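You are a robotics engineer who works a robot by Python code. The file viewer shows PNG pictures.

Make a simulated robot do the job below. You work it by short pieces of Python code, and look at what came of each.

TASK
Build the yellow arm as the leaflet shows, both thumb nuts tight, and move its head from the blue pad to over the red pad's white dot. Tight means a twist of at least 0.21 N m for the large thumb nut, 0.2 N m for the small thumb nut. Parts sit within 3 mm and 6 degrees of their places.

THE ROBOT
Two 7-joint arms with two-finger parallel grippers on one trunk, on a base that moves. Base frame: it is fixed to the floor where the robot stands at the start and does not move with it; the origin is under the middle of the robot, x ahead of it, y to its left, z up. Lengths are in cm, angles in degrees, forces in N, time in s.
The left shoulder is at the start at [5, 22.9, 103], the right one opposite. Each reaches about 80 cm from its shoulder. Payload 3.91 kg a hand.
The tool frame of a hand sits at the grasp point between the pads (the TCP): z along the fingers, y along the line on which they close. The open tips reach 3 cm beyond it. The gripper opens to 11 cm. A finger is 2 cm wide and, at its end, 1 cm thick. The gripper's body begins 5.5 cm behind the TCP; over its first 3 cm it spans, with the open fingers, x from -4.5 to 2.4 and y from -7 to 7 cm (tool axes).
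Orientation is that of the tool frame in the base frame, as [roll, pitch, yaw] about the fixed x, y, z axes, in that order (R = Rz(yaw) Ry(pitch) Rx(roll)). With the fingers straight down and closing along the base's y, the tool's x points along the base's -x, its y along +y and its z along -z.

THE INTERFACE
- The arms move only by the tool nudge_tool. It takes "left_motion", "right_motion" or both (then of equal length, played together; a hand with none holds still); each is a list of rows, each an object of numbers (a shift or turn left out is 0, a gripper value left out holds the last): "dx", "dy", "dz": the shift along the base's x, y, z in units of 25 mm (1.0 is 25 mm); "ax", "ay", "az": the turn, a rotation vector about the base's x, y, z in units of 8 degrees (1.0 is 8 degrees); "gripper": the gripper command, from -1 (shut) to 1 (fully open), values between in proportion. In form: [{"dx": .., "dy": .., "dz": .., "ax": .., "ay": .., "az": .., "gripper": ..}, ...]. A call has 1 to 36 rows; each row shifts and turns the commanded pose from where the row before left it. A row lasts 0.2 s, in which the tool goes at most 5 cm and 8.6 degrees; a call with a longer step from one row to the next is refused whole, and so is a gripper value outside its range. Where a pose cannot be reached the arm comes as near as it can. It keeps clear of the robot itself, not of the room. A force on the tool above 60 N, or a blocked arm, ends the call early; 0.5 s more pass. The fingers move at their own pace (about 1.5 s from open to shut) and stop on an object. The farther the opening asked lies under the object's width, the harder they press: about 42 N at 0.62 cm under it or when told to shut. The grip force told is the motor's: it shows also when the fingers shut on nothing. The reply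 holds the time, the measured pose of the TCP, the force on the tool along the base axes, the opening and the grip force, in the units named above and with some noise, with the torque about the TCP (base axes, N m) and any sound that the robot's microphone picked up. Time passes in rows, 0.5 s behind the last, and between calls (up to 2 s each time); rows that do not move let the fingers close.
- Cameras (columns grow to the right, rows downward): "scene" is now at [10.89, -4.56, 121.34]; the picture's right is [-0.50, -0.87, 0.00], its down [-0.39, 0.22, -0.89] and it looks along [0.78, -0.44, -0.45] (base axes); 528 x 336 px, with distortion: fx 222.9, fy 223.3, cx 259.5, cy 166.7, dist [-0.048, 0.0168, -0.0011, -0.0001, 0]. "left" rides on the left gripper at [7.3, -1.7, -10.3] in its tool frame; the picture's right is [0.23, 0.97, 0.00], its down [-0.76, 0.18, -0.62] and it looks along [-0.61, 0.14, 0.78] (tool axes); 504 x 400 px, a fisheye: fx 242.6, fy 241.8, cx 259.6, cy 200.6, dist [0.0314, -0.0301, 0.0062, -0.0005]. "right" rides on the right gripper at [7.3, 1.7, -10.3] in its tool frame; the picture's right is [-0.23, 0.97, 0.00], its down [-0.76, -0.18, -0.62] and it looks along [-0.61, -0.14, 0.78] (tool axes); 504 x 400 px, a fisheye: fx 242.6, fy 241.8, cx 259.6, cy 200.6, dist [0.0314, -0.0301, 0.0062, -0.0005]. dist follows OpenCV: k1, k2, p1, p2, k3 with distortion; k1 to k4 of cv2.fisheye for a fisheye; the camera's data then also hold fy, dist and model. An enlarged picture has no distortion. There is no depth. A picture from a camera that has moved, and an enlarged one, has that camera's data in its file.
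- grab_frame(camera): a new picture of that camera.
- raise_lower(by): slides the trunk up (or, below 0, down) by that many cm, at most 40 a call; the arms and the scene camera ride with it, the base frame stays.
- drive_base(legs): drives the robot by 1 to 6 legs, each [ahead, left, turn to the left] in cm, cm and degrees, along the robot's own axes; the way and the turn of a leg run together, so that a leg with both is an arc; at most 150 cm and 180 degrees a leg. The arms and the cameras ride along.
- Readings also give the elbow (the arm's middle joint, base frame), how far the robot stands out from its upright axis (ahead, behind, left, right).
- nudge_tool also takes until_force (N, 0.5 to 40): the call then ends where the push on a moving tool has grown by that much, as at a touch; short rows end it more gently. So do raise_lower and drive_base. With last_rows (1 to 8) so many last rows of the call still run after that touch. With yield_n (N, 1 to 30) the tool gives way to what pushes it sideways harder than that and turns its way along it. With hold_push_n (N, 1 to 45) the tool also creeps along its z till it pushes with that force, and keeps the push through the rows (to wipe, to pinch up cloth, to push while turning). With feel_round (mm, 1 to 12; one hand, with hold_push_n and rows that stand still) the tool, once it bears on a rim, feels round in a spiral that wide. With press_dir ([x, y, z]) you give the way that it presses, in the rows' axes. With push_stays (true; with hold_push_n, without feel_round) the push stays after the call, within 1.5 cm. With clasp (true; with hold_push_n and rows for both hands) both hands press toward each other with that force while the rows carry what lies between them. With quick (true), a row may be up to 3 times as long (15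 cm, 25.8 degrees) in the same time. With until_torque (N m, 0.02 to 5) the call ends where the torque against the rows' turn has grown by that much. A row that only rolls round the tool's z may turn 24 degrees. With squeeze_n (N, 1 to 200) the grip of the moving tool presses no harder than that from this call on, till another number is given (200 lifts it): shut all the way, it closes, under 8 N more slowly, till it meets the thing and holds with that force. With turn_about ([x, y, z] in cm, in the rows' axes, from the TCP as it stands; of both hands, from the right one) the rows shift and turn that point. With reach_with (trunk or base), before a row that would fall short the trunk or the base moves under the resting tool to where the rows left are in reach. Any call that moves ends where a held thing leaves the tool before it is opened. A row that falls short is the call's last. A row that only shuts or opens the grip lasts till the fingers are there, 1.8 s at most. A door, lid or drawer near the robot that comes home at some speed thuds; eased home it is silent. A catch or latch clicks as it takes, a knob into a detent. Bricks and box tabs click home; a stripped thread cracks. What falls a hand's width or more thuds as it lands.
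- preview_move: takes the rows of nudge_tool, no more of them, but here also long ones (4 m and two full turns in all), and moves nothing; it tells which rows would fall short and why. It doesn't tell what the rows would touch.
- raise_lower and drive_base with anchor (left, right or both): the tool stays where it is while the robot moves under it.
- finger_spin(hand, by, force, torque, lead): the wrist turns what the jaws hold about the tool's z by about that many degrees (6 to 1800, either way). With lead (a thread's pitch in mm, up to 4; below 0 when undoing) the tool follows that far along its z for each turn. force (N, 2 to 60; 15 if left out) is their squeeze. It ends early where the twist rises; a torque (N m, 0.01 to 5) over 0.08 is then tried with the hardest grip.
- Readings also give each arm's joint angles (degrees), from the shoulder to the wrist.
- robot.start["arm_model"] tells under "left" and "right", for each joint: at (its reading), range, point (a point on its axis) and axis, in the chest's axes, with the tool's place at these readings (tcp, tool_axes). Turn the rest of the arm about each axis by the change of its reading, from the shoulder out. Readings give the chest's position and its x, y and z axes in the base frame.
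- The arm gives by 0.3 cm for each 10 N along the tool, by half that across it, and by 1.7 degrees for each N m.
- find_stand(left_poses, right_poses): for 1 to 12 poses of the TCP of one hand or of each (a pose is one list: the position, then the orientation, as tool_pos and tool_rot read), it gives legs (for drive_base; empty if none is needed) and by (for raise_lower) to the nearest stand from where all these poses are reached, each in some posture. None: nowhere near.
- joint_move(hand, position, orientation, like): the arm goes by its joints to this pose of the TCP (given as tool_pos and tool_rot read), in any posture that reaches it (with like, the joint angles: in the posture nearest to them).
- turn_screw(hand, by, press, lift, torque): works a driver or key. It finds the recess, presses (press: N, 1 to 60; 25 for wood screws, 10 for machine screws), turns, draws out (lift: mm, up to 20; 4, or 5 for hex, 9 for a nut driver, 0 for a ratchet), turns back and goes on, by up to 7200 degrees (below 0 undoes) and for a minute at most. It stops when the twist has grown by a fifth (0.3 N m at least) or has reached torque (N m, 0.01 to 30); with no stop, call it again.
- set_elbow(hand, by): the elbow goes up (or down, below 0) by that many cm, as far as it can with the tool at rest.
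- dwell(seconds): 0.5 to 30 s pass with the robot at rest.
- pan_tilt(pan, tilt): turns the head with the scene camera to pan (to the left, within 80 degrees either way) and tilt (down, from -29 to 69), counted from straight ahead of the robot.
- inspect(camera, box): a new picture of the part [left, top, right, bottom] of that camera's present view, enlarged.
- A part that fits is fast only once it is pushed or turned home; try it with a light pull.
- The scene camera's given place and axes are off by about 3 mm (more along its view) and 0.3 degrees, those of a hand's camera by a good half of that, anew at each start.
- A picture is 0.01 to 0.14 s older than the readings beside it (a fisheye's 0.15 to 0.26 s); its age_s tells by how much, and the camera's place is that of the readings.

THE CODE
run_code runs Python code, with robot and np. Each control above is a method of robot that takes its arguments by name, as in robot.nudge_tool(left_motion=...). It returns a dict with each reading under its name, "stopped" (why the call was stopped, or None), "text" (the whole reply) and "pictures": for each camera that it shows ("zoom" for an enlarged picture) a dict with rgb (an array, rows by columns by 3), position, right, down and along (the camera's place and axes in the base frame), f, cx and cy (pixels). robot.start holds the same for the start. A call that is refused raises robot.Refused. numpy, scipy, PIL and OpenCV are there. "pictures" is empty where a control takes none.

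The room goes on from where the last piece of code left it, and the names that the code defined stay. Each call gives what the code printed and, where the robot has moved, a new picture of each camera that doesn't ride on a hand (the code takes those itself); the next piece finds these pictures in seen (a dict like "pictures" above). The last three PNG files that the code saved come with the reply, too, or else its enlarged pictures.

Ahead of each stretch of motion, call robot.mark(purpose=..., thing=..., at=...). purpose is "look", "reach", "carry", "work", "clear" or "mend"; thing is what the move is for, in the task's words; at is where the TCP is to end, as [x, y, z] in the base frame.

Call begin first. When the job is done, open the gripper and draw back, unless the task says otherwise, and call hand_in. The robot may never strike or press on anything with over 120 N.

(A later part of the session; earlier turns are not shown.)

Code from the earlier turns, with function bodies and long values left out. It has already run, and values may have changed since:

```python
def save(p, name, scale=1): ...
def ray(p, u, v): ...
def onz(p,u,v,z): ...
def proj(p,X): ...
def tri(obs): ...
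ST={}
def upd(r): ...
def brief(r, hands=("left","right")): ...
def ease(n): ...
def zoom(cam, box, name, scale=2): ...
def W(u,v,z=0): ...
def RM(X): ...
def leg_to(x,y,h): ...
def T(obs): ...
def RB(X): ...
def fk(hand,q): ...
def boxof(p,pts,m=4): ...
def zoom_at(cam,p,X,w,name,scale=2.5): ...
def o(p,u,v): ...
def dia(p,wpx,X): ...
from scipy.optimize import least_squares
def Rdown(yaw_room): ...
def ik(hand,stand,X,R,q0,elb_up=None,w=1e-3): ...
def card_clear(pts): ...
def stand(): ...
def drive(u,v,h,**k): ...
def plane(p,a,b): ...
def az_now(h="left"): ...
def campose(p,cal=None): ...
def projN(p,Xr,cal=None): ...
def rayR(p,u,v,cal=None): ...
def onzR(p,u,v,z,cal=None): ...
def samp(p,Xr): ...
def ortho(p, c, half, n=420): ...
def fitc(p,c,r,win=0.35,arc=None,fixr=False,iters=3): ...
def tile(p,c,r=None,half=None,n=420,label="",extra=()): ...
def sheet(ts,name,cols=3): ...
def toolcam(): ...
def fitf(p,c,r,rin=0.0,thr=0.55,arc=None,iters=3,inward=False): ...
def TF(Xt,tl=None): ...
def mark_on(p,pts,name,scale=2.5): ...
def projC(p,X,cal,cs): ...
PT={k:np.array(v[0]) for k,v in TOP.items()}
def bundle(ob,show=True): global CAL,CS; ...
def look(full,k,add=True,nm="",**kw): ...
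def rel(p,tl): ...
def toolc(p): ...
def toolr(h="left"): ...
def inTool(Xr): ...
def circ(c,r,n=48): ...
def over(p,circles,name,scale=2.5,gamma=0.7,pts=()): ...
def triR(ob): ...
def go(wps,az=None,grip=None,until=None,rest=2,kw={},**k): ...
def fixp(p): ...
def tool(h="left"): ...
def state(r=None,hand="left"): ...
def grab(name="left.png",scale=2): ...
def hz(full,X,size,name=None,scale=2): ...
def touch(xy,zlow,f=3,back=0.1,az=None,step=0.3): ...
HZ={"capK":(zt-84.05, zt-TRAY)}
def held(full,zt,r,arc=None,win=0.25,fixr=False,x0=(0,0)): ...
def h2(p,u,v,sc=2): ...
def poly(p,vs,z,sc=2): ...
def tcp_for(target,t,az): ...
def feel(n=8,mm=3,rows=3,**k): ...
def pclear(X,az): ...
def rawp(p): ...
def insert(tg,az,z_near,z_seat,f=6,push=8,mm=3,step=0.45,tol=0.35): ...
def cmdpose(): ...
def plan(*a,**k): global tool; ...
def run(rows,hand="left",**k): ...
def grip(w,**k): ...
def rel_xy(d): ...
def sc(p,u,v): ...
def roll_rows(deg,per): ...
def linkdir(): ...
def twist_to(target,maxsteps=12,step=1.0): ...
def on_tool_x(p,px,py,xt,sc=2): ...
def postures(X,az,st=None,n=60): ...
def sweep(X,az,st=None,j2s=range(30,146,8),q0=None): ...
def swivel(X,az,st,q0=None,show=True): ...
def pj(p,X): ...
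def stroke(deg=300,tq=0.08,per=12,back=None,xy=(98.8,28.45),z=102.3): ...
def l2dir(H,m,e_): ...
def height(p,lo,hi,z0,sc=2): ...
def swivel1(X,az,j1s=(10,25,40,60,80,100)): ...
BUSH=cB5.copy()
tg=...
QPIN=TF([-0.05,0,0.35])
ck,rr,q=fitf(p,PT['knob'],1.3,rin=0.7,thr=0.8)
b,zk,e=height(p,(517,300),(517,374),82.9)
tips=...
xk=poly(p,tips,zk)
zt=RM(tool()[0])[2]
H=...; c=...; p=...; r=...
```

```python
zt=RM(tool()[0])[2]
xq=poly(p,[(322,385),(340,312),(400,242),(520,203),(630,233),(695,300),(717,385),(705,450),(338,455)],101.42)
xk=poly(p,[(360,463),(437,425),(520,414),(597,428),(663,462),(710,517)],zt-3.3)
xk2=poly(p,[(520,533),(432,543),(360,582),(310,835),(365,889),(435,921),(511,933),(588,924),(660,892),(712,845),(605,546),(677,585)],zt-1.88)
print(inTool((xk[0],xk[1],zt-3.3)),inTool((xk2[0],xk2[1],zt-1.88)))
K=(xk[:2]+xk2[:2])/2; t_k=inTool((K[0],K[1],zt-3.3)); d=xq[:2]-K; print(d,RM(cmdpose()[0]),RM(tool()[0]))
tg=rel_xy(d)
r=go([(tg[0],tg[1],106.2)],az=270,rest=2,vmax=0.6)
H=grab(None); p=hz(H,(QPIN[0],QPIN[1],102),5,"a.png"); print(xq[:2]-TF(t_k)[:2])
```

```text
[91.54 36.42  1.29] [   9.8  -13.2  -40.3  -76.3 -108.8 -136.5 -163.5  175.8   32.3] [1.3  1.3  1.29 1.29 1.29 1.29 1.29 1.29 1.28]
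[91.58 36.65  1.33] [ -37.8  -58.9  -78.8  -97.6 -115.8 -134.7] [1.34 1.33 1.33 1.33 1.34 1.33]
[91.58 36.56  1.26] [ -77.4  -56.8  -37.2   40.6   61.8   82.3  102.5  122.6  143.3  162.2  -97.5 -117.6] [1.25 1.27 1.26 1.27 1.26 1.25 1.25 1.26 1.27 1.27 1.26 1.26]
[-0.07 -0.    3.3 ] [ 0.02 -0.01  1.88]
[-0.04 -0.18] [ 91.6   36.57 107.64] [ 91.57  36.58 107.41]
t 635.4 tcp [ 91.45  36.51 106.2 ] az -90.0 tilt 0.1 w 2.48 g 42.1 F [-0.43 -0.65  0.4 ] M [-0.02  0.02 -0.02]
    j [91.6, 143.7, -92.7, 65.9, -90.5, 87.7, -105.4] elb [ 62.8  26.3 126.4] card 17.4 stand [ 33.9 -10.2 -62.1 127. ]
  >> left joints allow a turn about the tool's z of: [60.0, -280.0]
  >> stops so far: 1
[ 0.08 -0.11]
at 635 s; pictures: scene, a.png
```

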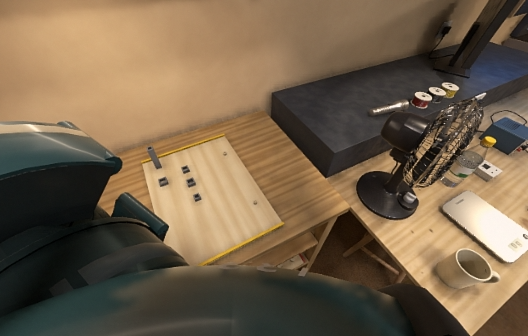

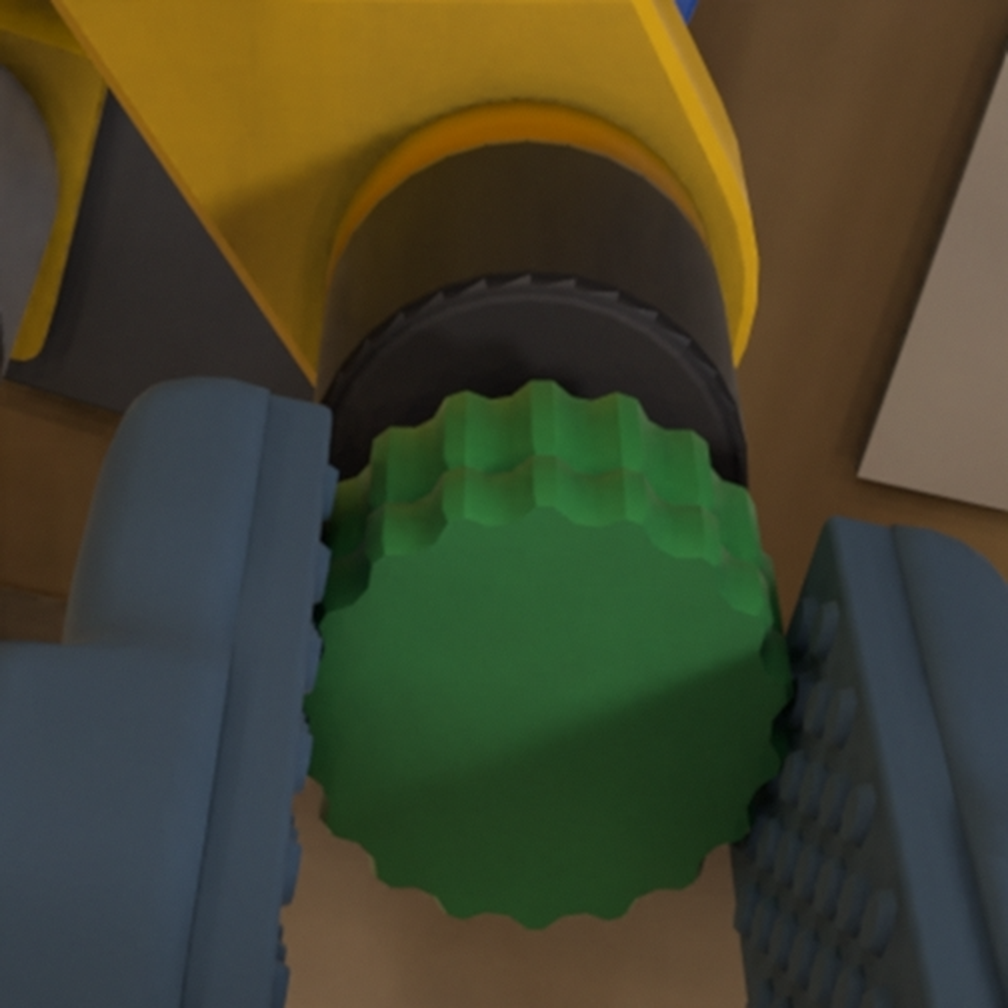

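```python
Y=np.array([onzR(*h2(p,*a),101.42) for a in [(325,398),(365,335),(440,289),(530,272),(620,289),(690,335),(738,405)]]); s=least_squares(lambda x:np.hypot(Y[:,0]-x[0],Y[:,1]-x[1])-1.29,[91.5,36.5]); t_k=np.array([0.01,-0.01,3.3]); d=s.x-TF(t_k)[:2]; print(s.x,d,s.fun)
tg=rel_xy(d*0.7)
r=insert(tg,270,105.85,104.7,f=11,push=11,mm=2.5,step=0.25,tol=0.25)
H=grab("left.png"); p=hz(H,(QPIN[0],QPIN[1],101),6,"a.png")
```

```text
[91.48 36.56] [0.02 0.06] [ 0.    0.02 -0.   -0.01 -0.   -0.    0.01]
t 638.1 tcp [ 91.48  36.43 104.91] az -89.9 tilt 0.4 w 2.48 g 42.4 F [0.81 0.77 3.2 ] M [ 0.03  0.03 -0.01]
    j [93.6, 143.8, -93.8, 66.0, -92.1, 86.9, -105.2] elb [ 63.   26.5 125.6] card 16.3 stand [ 33.9 -10.2 -62.1 127. ]
  >> left joints allow a turn about the tool's z of: [60.0, -280.0]
  >> heard: snap
  >> stops so far: 1
  >> stopped in row 11 (left hand): the force on the tool changed by as much as was asked; the commanded pose now lies on the row's line, as far along as the tool got
at 638 s; pictures: scene, left.png, a.png
```

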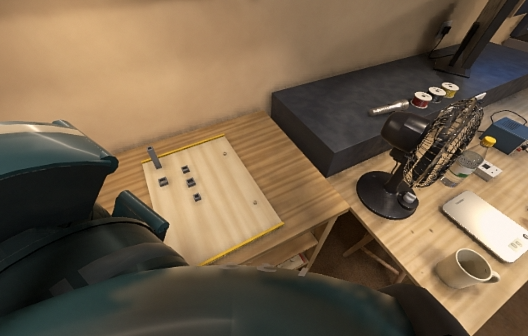

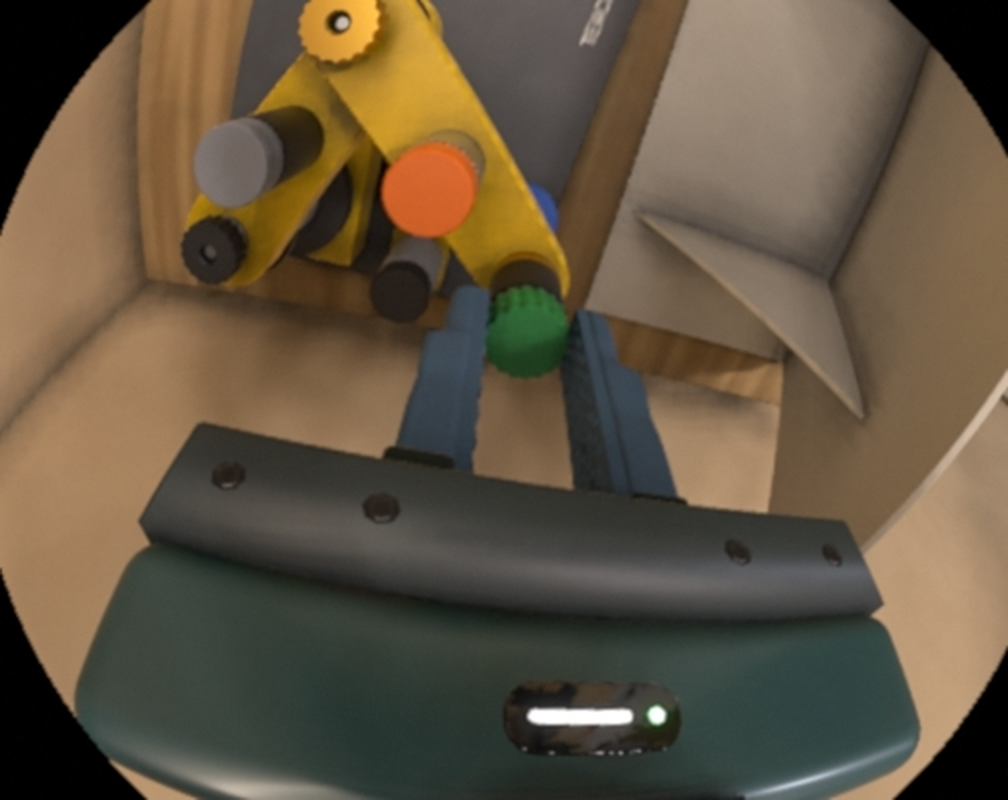

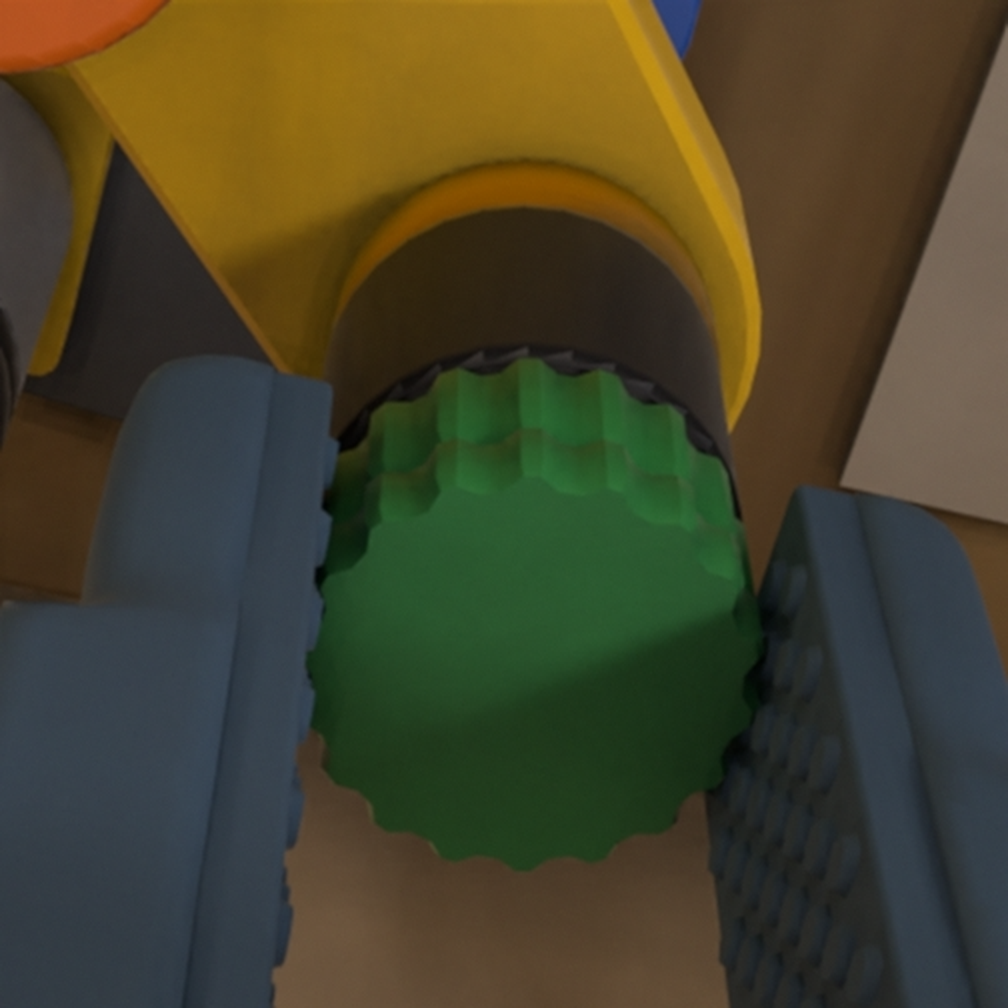

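```python
SH=np.array([105.65,38.33]); L1,L2=11.97,10.92; RED=np.array([101.6,18.47])
def ik2(P):
    d=P-SH; D=np.linalg.norm(d); b=-np.arccos((D*D-L1*L1-L2*L2)/(2*L1*L2)); a=np.arctan2(d[1],d[0])-np.arctan2(L2*np.sin(b),L1+L2*np.cos(b)); return np.array([(a+np.pi)%(2*np.pi)-np.pi,b])
def fk2(q): return SH+L1*np.array([np.cos(q[0]),np.sin(q[0])])+L2*np.array([np.cos(q[0]+q[1]),np.sin(q[0]+q[1])])
c=RM(cmdpose()[0]); q0=ik2(c[:2]); q1=ik2(RED); print(np.degrees(q0),np.degrees(q1))
ZK=c[2]+0.08
arc=lambda s0,s1,n:[(*fk2(q0+(q1-q0)*s),ZK) for s in np.linspace(s0,s1,n+1)[1:]]
print(np.round(arc(0,1,8),1))
robot.mark(purpose="work",thing="head of the yellow arm, to over the red pad's white dot",at=list(W(RED[0],RED[1],ZK)))
r=go(arc(0,0.25,4),az=270,vmax=0.5,until=20)
H=grab("left.png")
```

```text
[-124.22 -102.85] [-75.19 -55.44]
[[ 91.1  34.  105. ]
 [ 91.1  31.5 105. ]
 [ 91.7  28.9 105. ]
 [ 92.7  26.3 105. ]
 [ 94.3  23.9 105. ]
 [ 96.3  21.7 105. ]
 [ 98.8  19.9 105. ]
 [101.6  18.5 105. ]]
t 641.1 tcp [ 91.13  31.56 104.85] az -89.7 tilt 0.3 w 2.48 g 42.2 F [ 0.87  1.62 -1.  ] M [0.09 0.03 0.03]
    j [92.6, 146.4, -94.3, 78.6, -91.3, 87.0, -95.2] elb [ 61.7  26.9 125.8] card 16.5 stand [ 33.9 -10.2 -62.1 127. ]
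  >> left joints allow a turn about the tool's z of: [70.0, -270.0]
  >> stops so far: 1
at 641 s; pictures: scene, left.png
```

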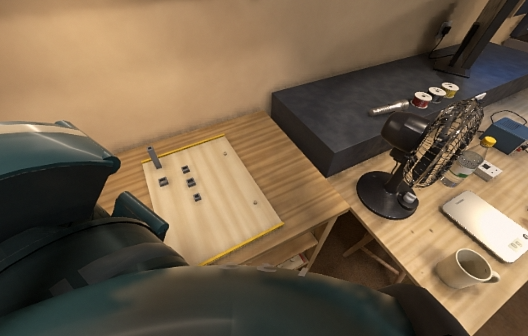

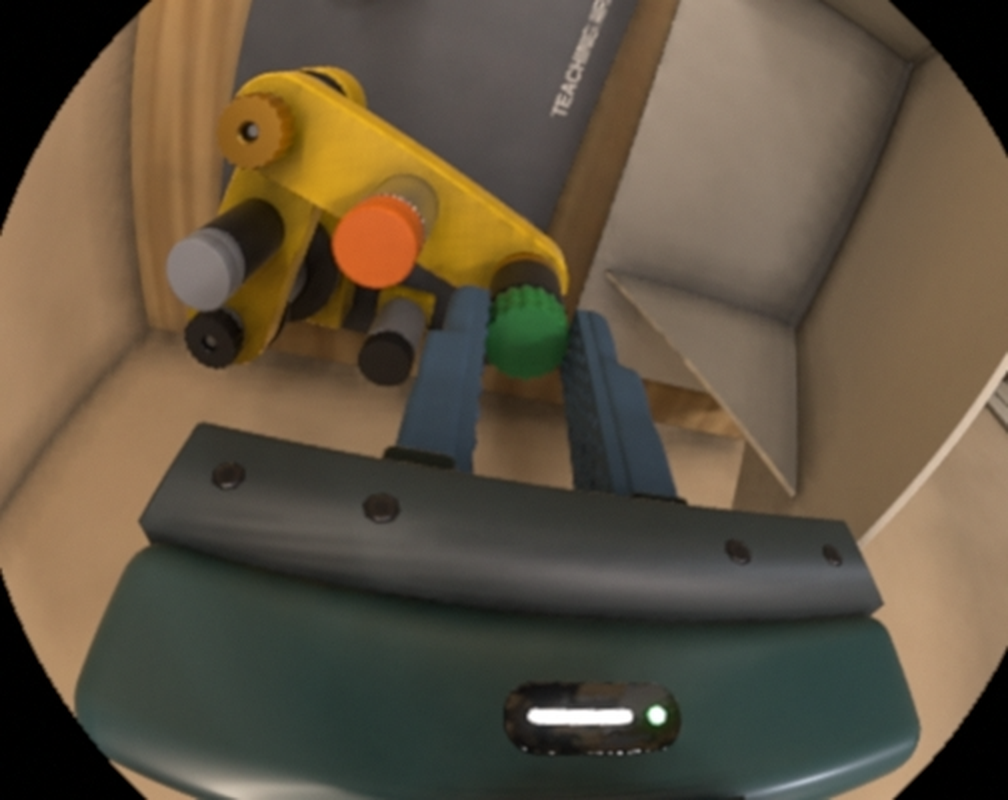

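```python
r=go(arc(0.25,0.98,9),az=270,vmax=0.55,until=20)
r=upd(robot.dwell(seconds=0.5)); state(r)
H=grab("left.png"); p=hz(H,(RED[0],RED[1],89.5),7,"a.png")
```

```text
t 648.8 tcp [101.04  18.52 104.94] az -89.8 tilt 0.3 w 2.48 g 41.6 F [-1.29  0.45 -0.1 ] M [ 0.05  0.05 -0.03]
    j [95.1, 127.1, -96.4, 77.2, -92.3, 87.3, -77.3] elb [ 71.5  23.  125.6] card 16.8 stand [ 33.9 -10.2 -62.1 127.2]
  >> left joints allow a turn about the tool's z of: [90.0, -250.0]
  >> stops so far: 1
t 649.3 tcp [101.04  18.51 104.94] az -89.8 tilt 0.3 w 2.48 g 41.8 F [-0.94  0.34  0.7 ] M [0.01 0.06 0.05]
    j [95.1, 127.1, -96.4, 77.3, -92.3, 87.3, -77.3] elb [ 71.4  22.9 125.5] card 16.8 stand [ 33.9 -10.2 -62.1 127.2]
  >> stops so far: 1
at 649 s; pictures: scene, left.png, a.png
```

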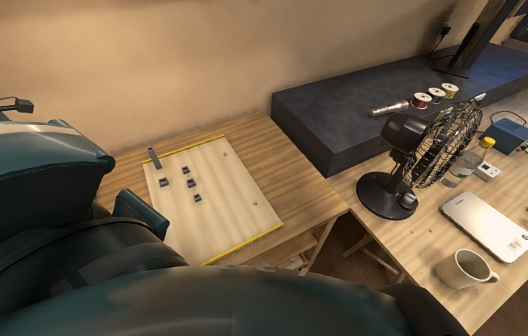

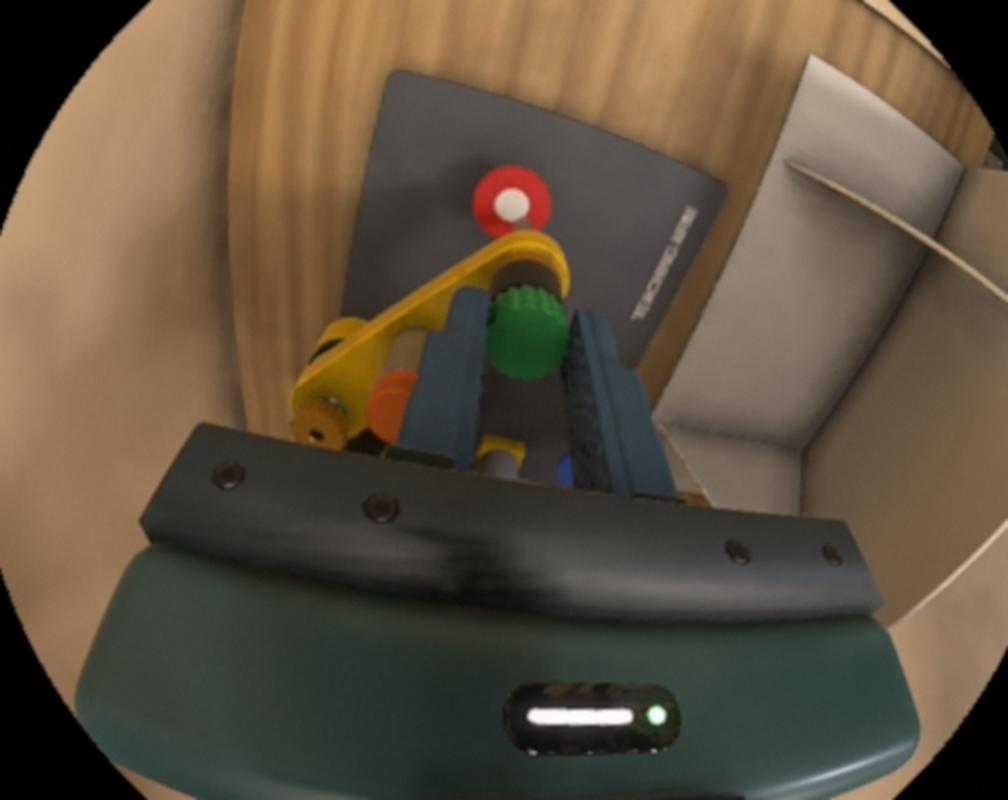

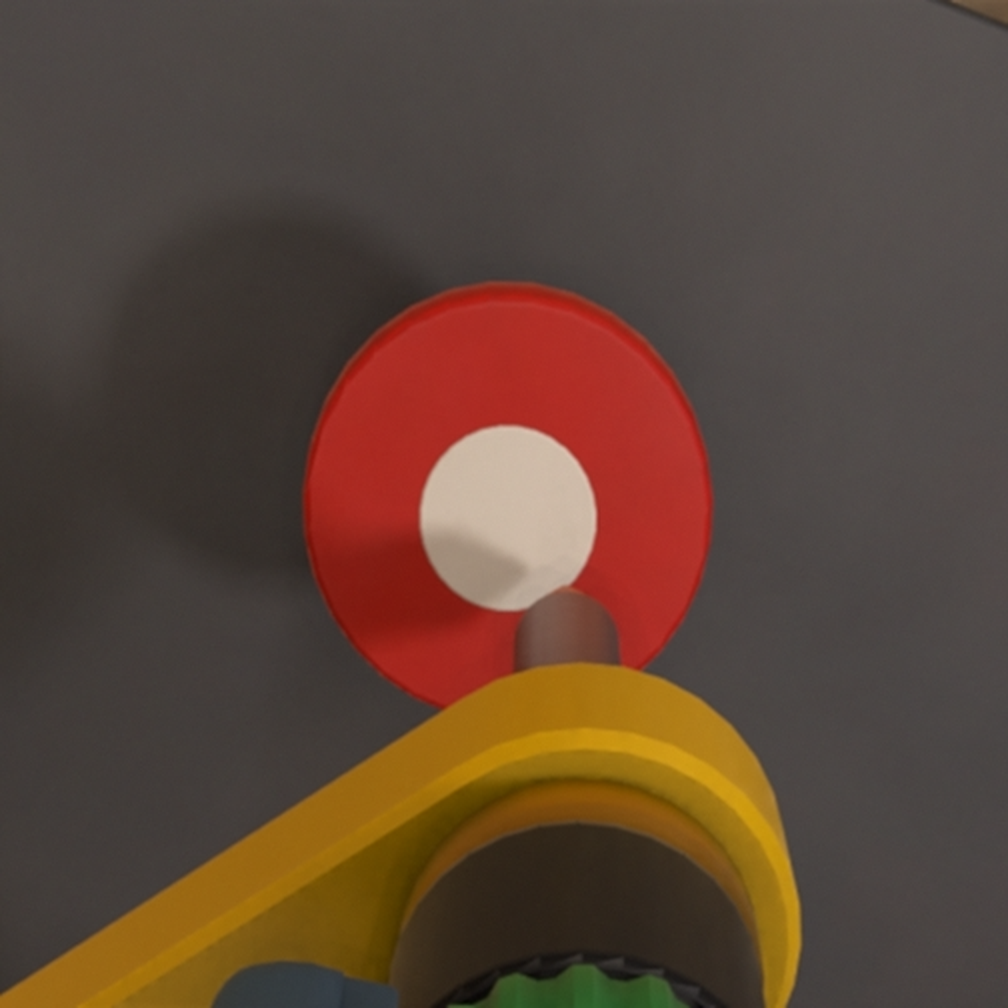

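```python
cr,rr,q=fitf(p,(RED[0],RED[1],89.16),0.9,rin=0.2,thr=2.0,arc=[(190,400)]); print("dot",cr,rr,q)
xr=poly(p,[(420,518),(445,452),(508,424),(572,452),(598,518),(585,570),(500,611),(445,584)],89.16)
tip=onzR(*h2(p,566,595),90.22); print("tip",tip)
Y=np.array([onzR(*h2(p,*a),99.42) for a in [(415,905),(470,855),(530,829),(580,822),(640,832),(700,865),(740,915)]]); s=least_squares(lambda x:np.hypot(Y[:,0]-x[0],Y[:,1]-x[1])-1.29,[101,18.5]); print("head",s.x,s.fun, "knob",TF(t_k))
d=xr[:2]-(tip[:2]+s.x)/2; print(d,RM(cmdpose()[0]))
tg=rel_xy(d)
r=go([(tg[0],tg[1],ZK)],az=270,vmax=0.25,rest=3)
H=grab("left.png"); p=hz(H,(RED[0],RED[1],89.5),7,"a.png")
```

```text
dot [101.61  18.27  89.16] 0.9049816055509738 1.0
[101.6   18.27   0.91] [  11.8  -32.5  -76.5 -121.  -165.4  161.1   96.7   56.4] [0.91 0.91 0.92 0.91 0.91 0.92 0.91 0.92]
tip [100.95  18.55  90.22]
head [101.01  18.54] [ 0.01 -0.01 -0.01  0.    0.    0.01 -0.  ] knob [101.03  18.5  101.64]
[ 0.62 -0.27] [101.04  18.51 104.94]
t 650.7 tcp [101.81  18.36 104.98] az -90.3 tilt 0.1 w 2.48 g 41.8 F [-1.1   0.19 -0.7 ] M [ 0.03  0.08 -0.01]
    j [95.0, 126.0, -96.5, 76.2, -92.3, 86.8, -77.6] elb [ 72.   23.  125.5] card 16.9 stand [ 33.9 -10.2 -62.1 127.2]
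  >> left joints allow a turn about the tool's z of: [90.0, -250.0]
  >> stops so far: 1
at 651 s; pictures: scene, left.png, a.png
```

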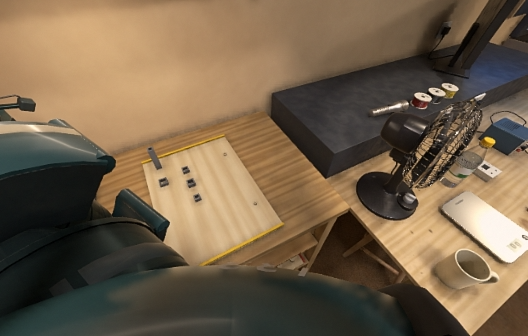

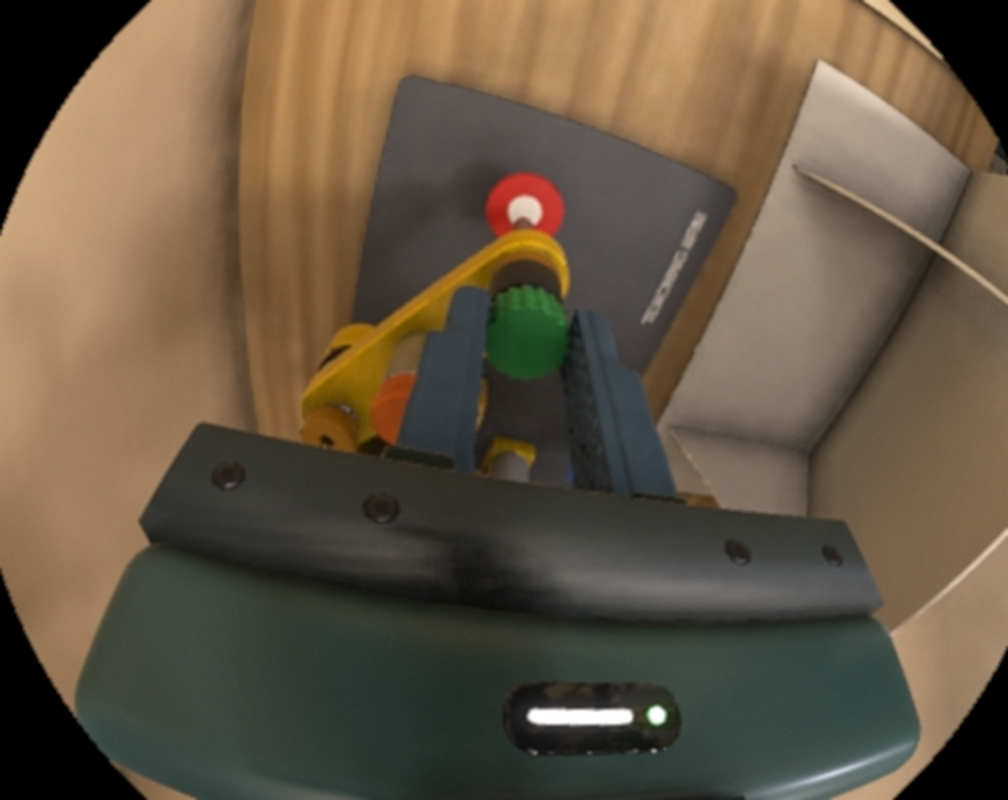

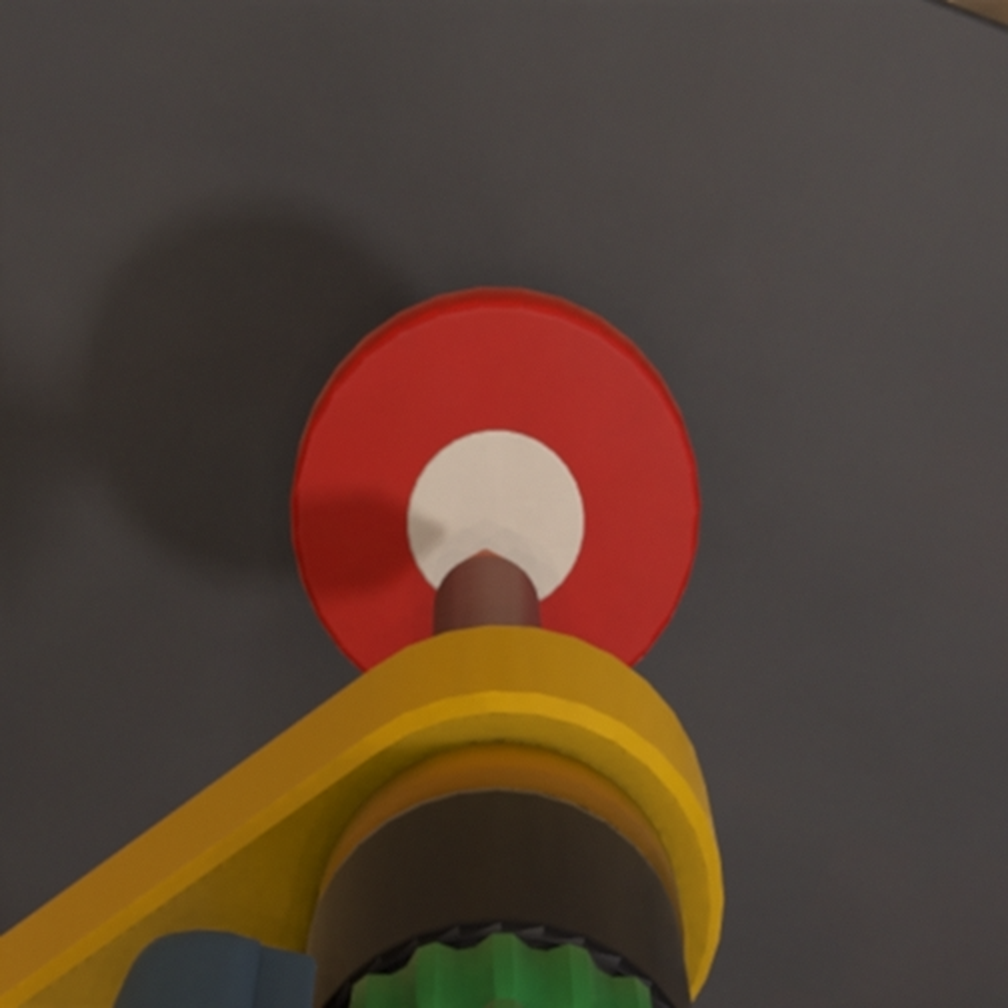

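```python
xr=poly(p,[(407,522),(432,458),(496,429),(560,458),(585,522),(570,574),(420,570)],89.16)
tip=onzR(*h2(p,486,558),90.22); print("tip",tip,tip[:2]-xr[:2])
Y=np.array([onzR(*h2(p,*a),99.42) for a in [(335,875),(390,822),(450,795),(500,790),(560,800),(620,833),(660,885)]]); s=least_squares(lambda x:np.hypot(Y[:,0]-x[0],Y[:,1]-x[1])-1.29,[101,18.5]); print("head",s.x,s.fun,s.x-xr[:2])
```

```text
[101.7   18.38   0.91] [  11.5  -31.8  -76.7 -122.1 -165.9  159.9   43.1] [0.91 0.91 0.91 0.9  0.91 0.92 0.91]
tip [101.81  18.42  90.22] [0.1  0.04]
head [101.81  18.42] [-0.   -0.01  0.    0.    0.    0.01 -0.01] [0.11 0.04]
at 651 s; pictures: none, as the robot has not moved
```

```python
c=RM(tool()[0])
robot.mark(purpose="clear",thing="head of the yellow arm",at=list(W(c[0]-1,c[1],110.5)))
r=grip(4.2)
c=RM(cmdpose()[0])
r=go([(c[0],c[1],108),(c[0]-1.0,c[1],110.5)],az=270,grip=9.0,grip_at=(0.45,1),rest=3)
H=grab("left.png"); p=hz(H,(RED[0],RED[1],93),10,"a.png"); p2=hz(H,(105,26,99),18,"b.png")
```

```text
t 651.5 tcp [101.84  18.34 104.99] az -90.4 tilt 0.1 w 4.18 g 0.0 F [ 0.26  0.18 -0.7 ] M [-0.02 -0.01  0.04]
    j [95.0, 126.0, -96.4, 76.2, -92.3, 86.8, -77.6] elb [ 72.3  23.1 125.7] card 16.9 stand [ 33.9 -10.2 -62.1 127.2]
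  >> left joints allow a turn about the tool's z of: [90.0, -250.0]
  >> stops so far: 1
t 652.8 tcp [100.64  18.34 110.56] az -89.9 tilt 0.2 w 9.05 g 0.1 F [-0.46 -0.56 -0.3 ] M [-0.   -0.03 -0.01]
    j [89.8, 128.1, -85.9, 79.9, -90.6, 93.6, -75.8] elb [ 70.9  23.4 127.7] card 19.9 stand [ 33.9 -10.2 -62.1 127.2]
  >> left joints allow a turn about the tool's z of: [90.0, -250.0]
  >> stops so far: 1
at 653 s; pictures: scene, left.png, a.png, b.png
```

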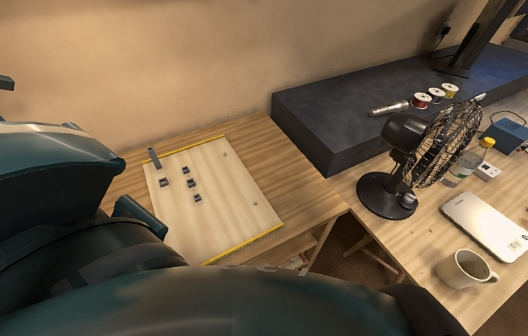

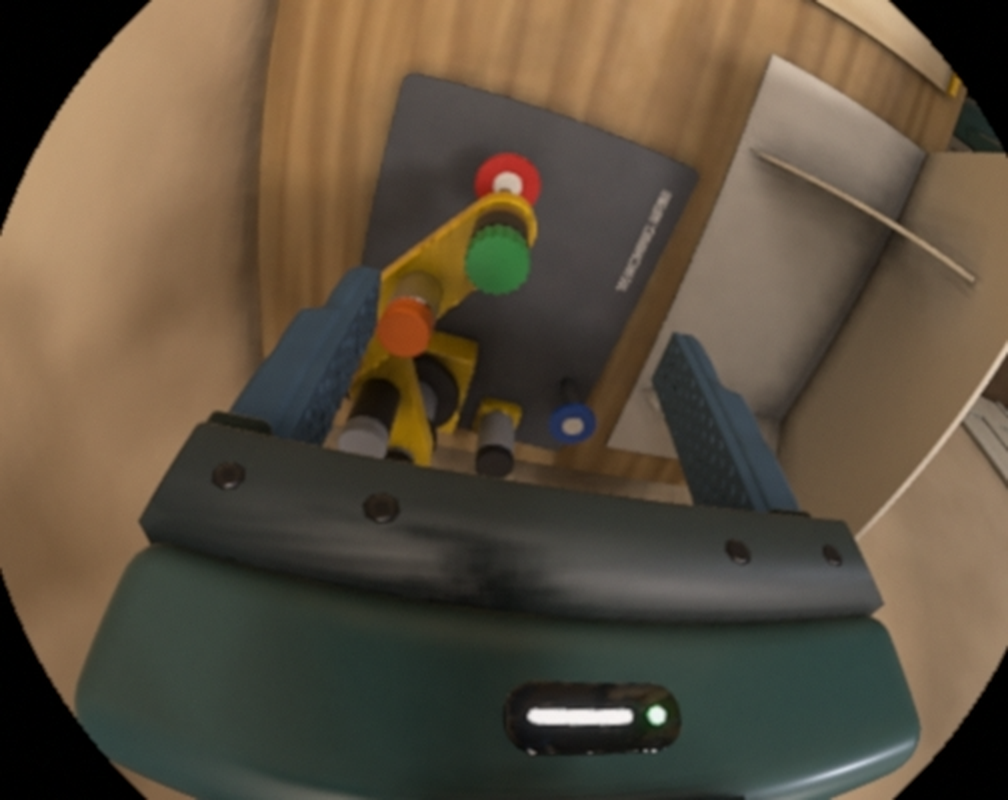

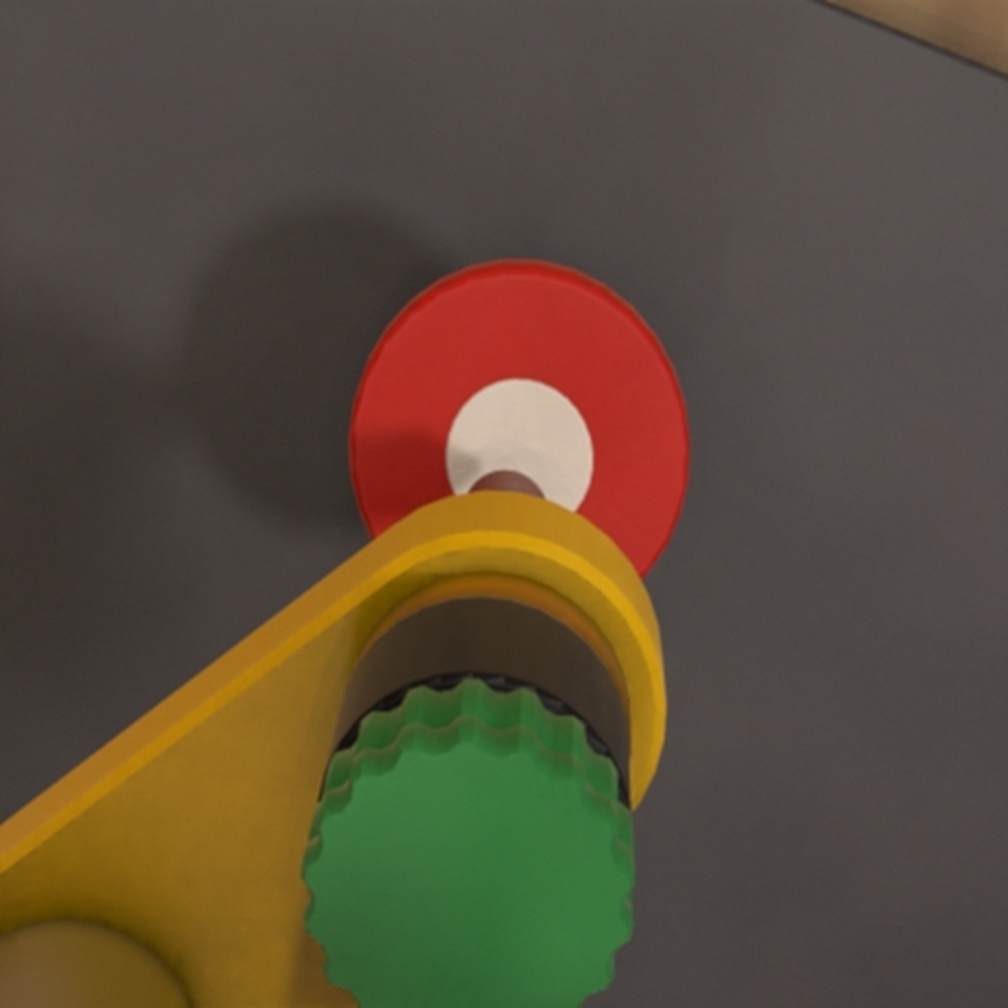

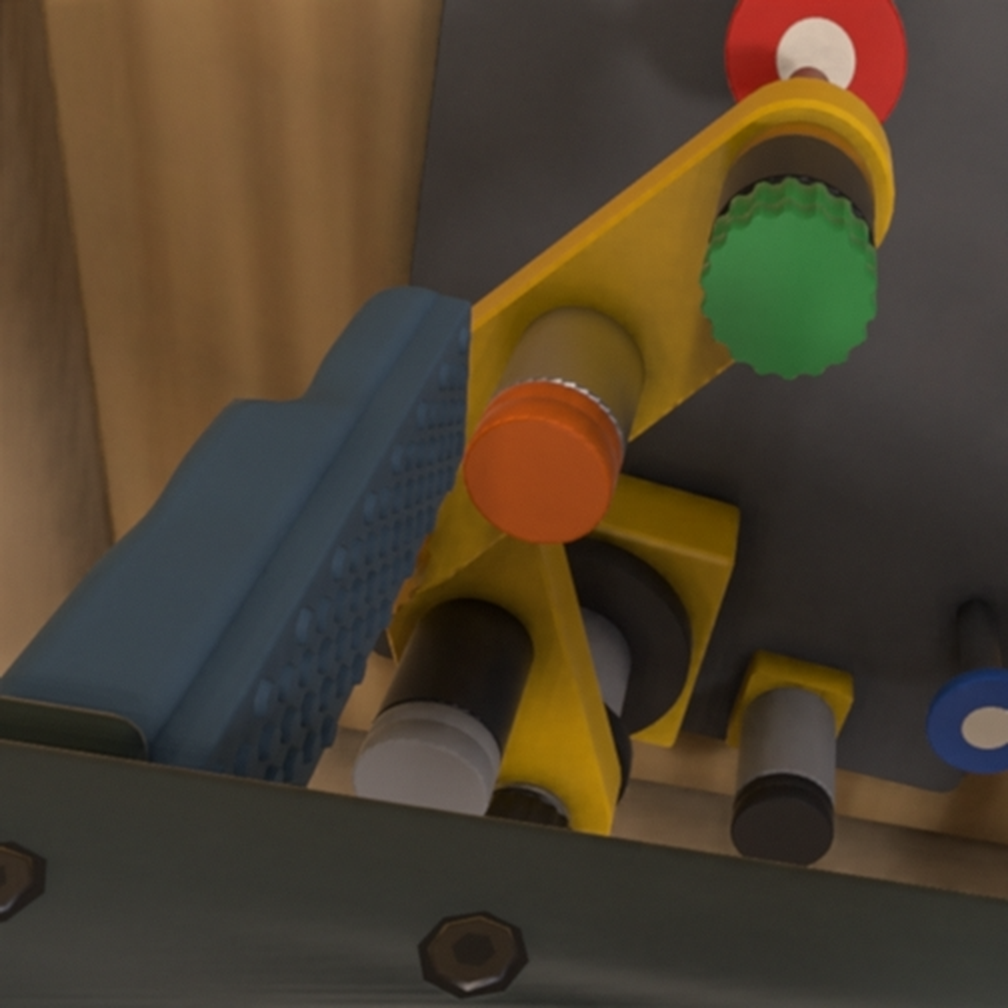

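```python
xr=poly(p,[(446,455),(468,402),(520,378),(572,402),(594,455),(583,500),(452,487)],89.16)
Y=np.array([onzR(*h2(p,*a),99.42) for a in [(365,655),(410,616),(450,601),(490,597),(540,607),(580,634),(612,678)]]); s=least_squares(lambda x:np.hypot(Y[:,0]-x[0],Y[:,1]-x[1])-1.29,[101,18.5]); print("head - dot",s.x-xr[:2],s.fun)
robot.mark(purpose="clear",thing="yellow arm",at=list(W(92,-10,108)))
r=go([(98,4,110.5),(92,-10,108)],az=270,grip=11,rest=3)
H=grab("left.png")
```

```text
[101.62  18.44   0.91] [  10.1  -32.8  -77.5 -121.4 -163.6  162.    33.7] [0.91 0.9  0.91 0.91 0.91 0.9  0.91]
head - dot [0.1  0.02] [ 0.01 -0.01 -0.01 -0.    0.01  0.01 -0.01]
t 655.9 tcp [ 92.07  -9.82 108.05] az -89.9 tilt 0.2 w 11.02 g 0.2 F [-0.57 -0.17 -0.8 ] M [0.01 0.01 0.  ]
    j [86.5, 108.9, -88.6, 115.2, -90.0, 87.7, -21.3] elb [ 79.4  17.2 128.1] card 20.0 stand [ 33.9 -10.2 -62.1 127.7]
  >> left joints allow a turn about the tool's z of: [150.0, -190.0]
  >> stops so far: 1
at 656 s; pictures: scene, left.png
```

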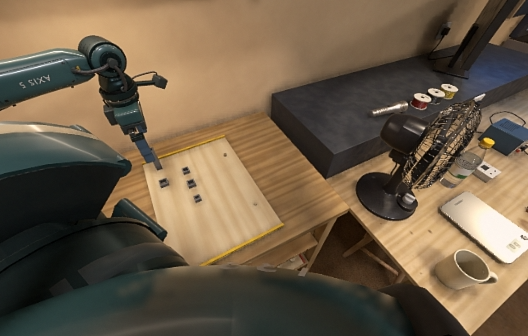

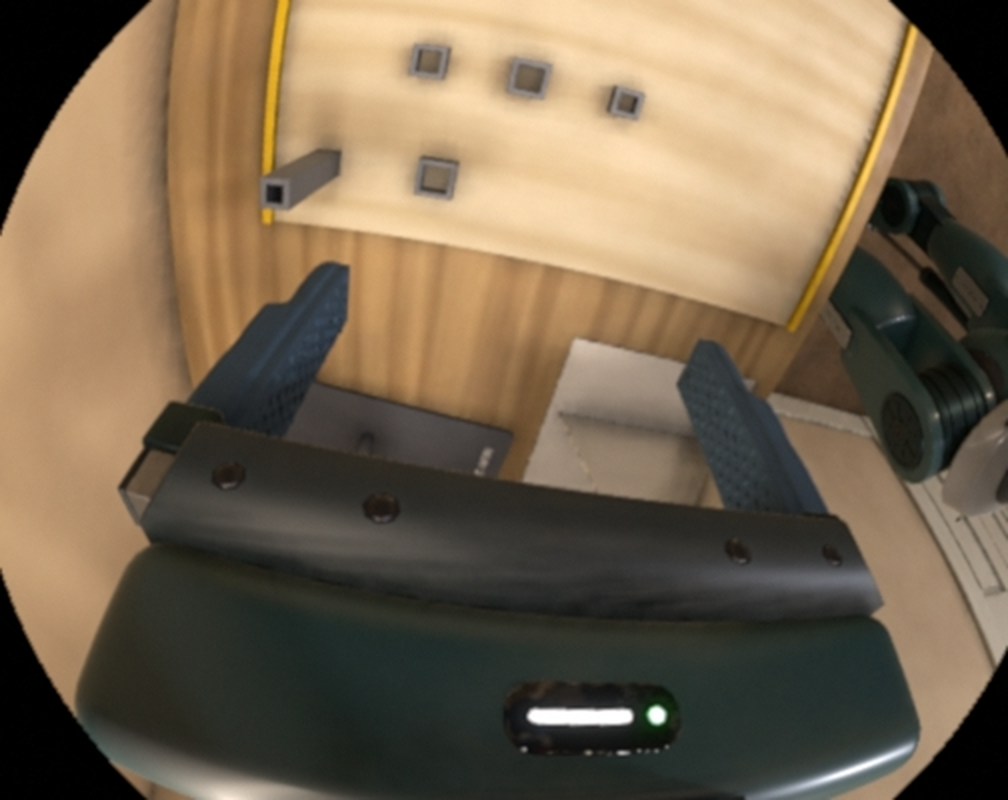

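Request:
hand_in()

```text
Handed in.
```

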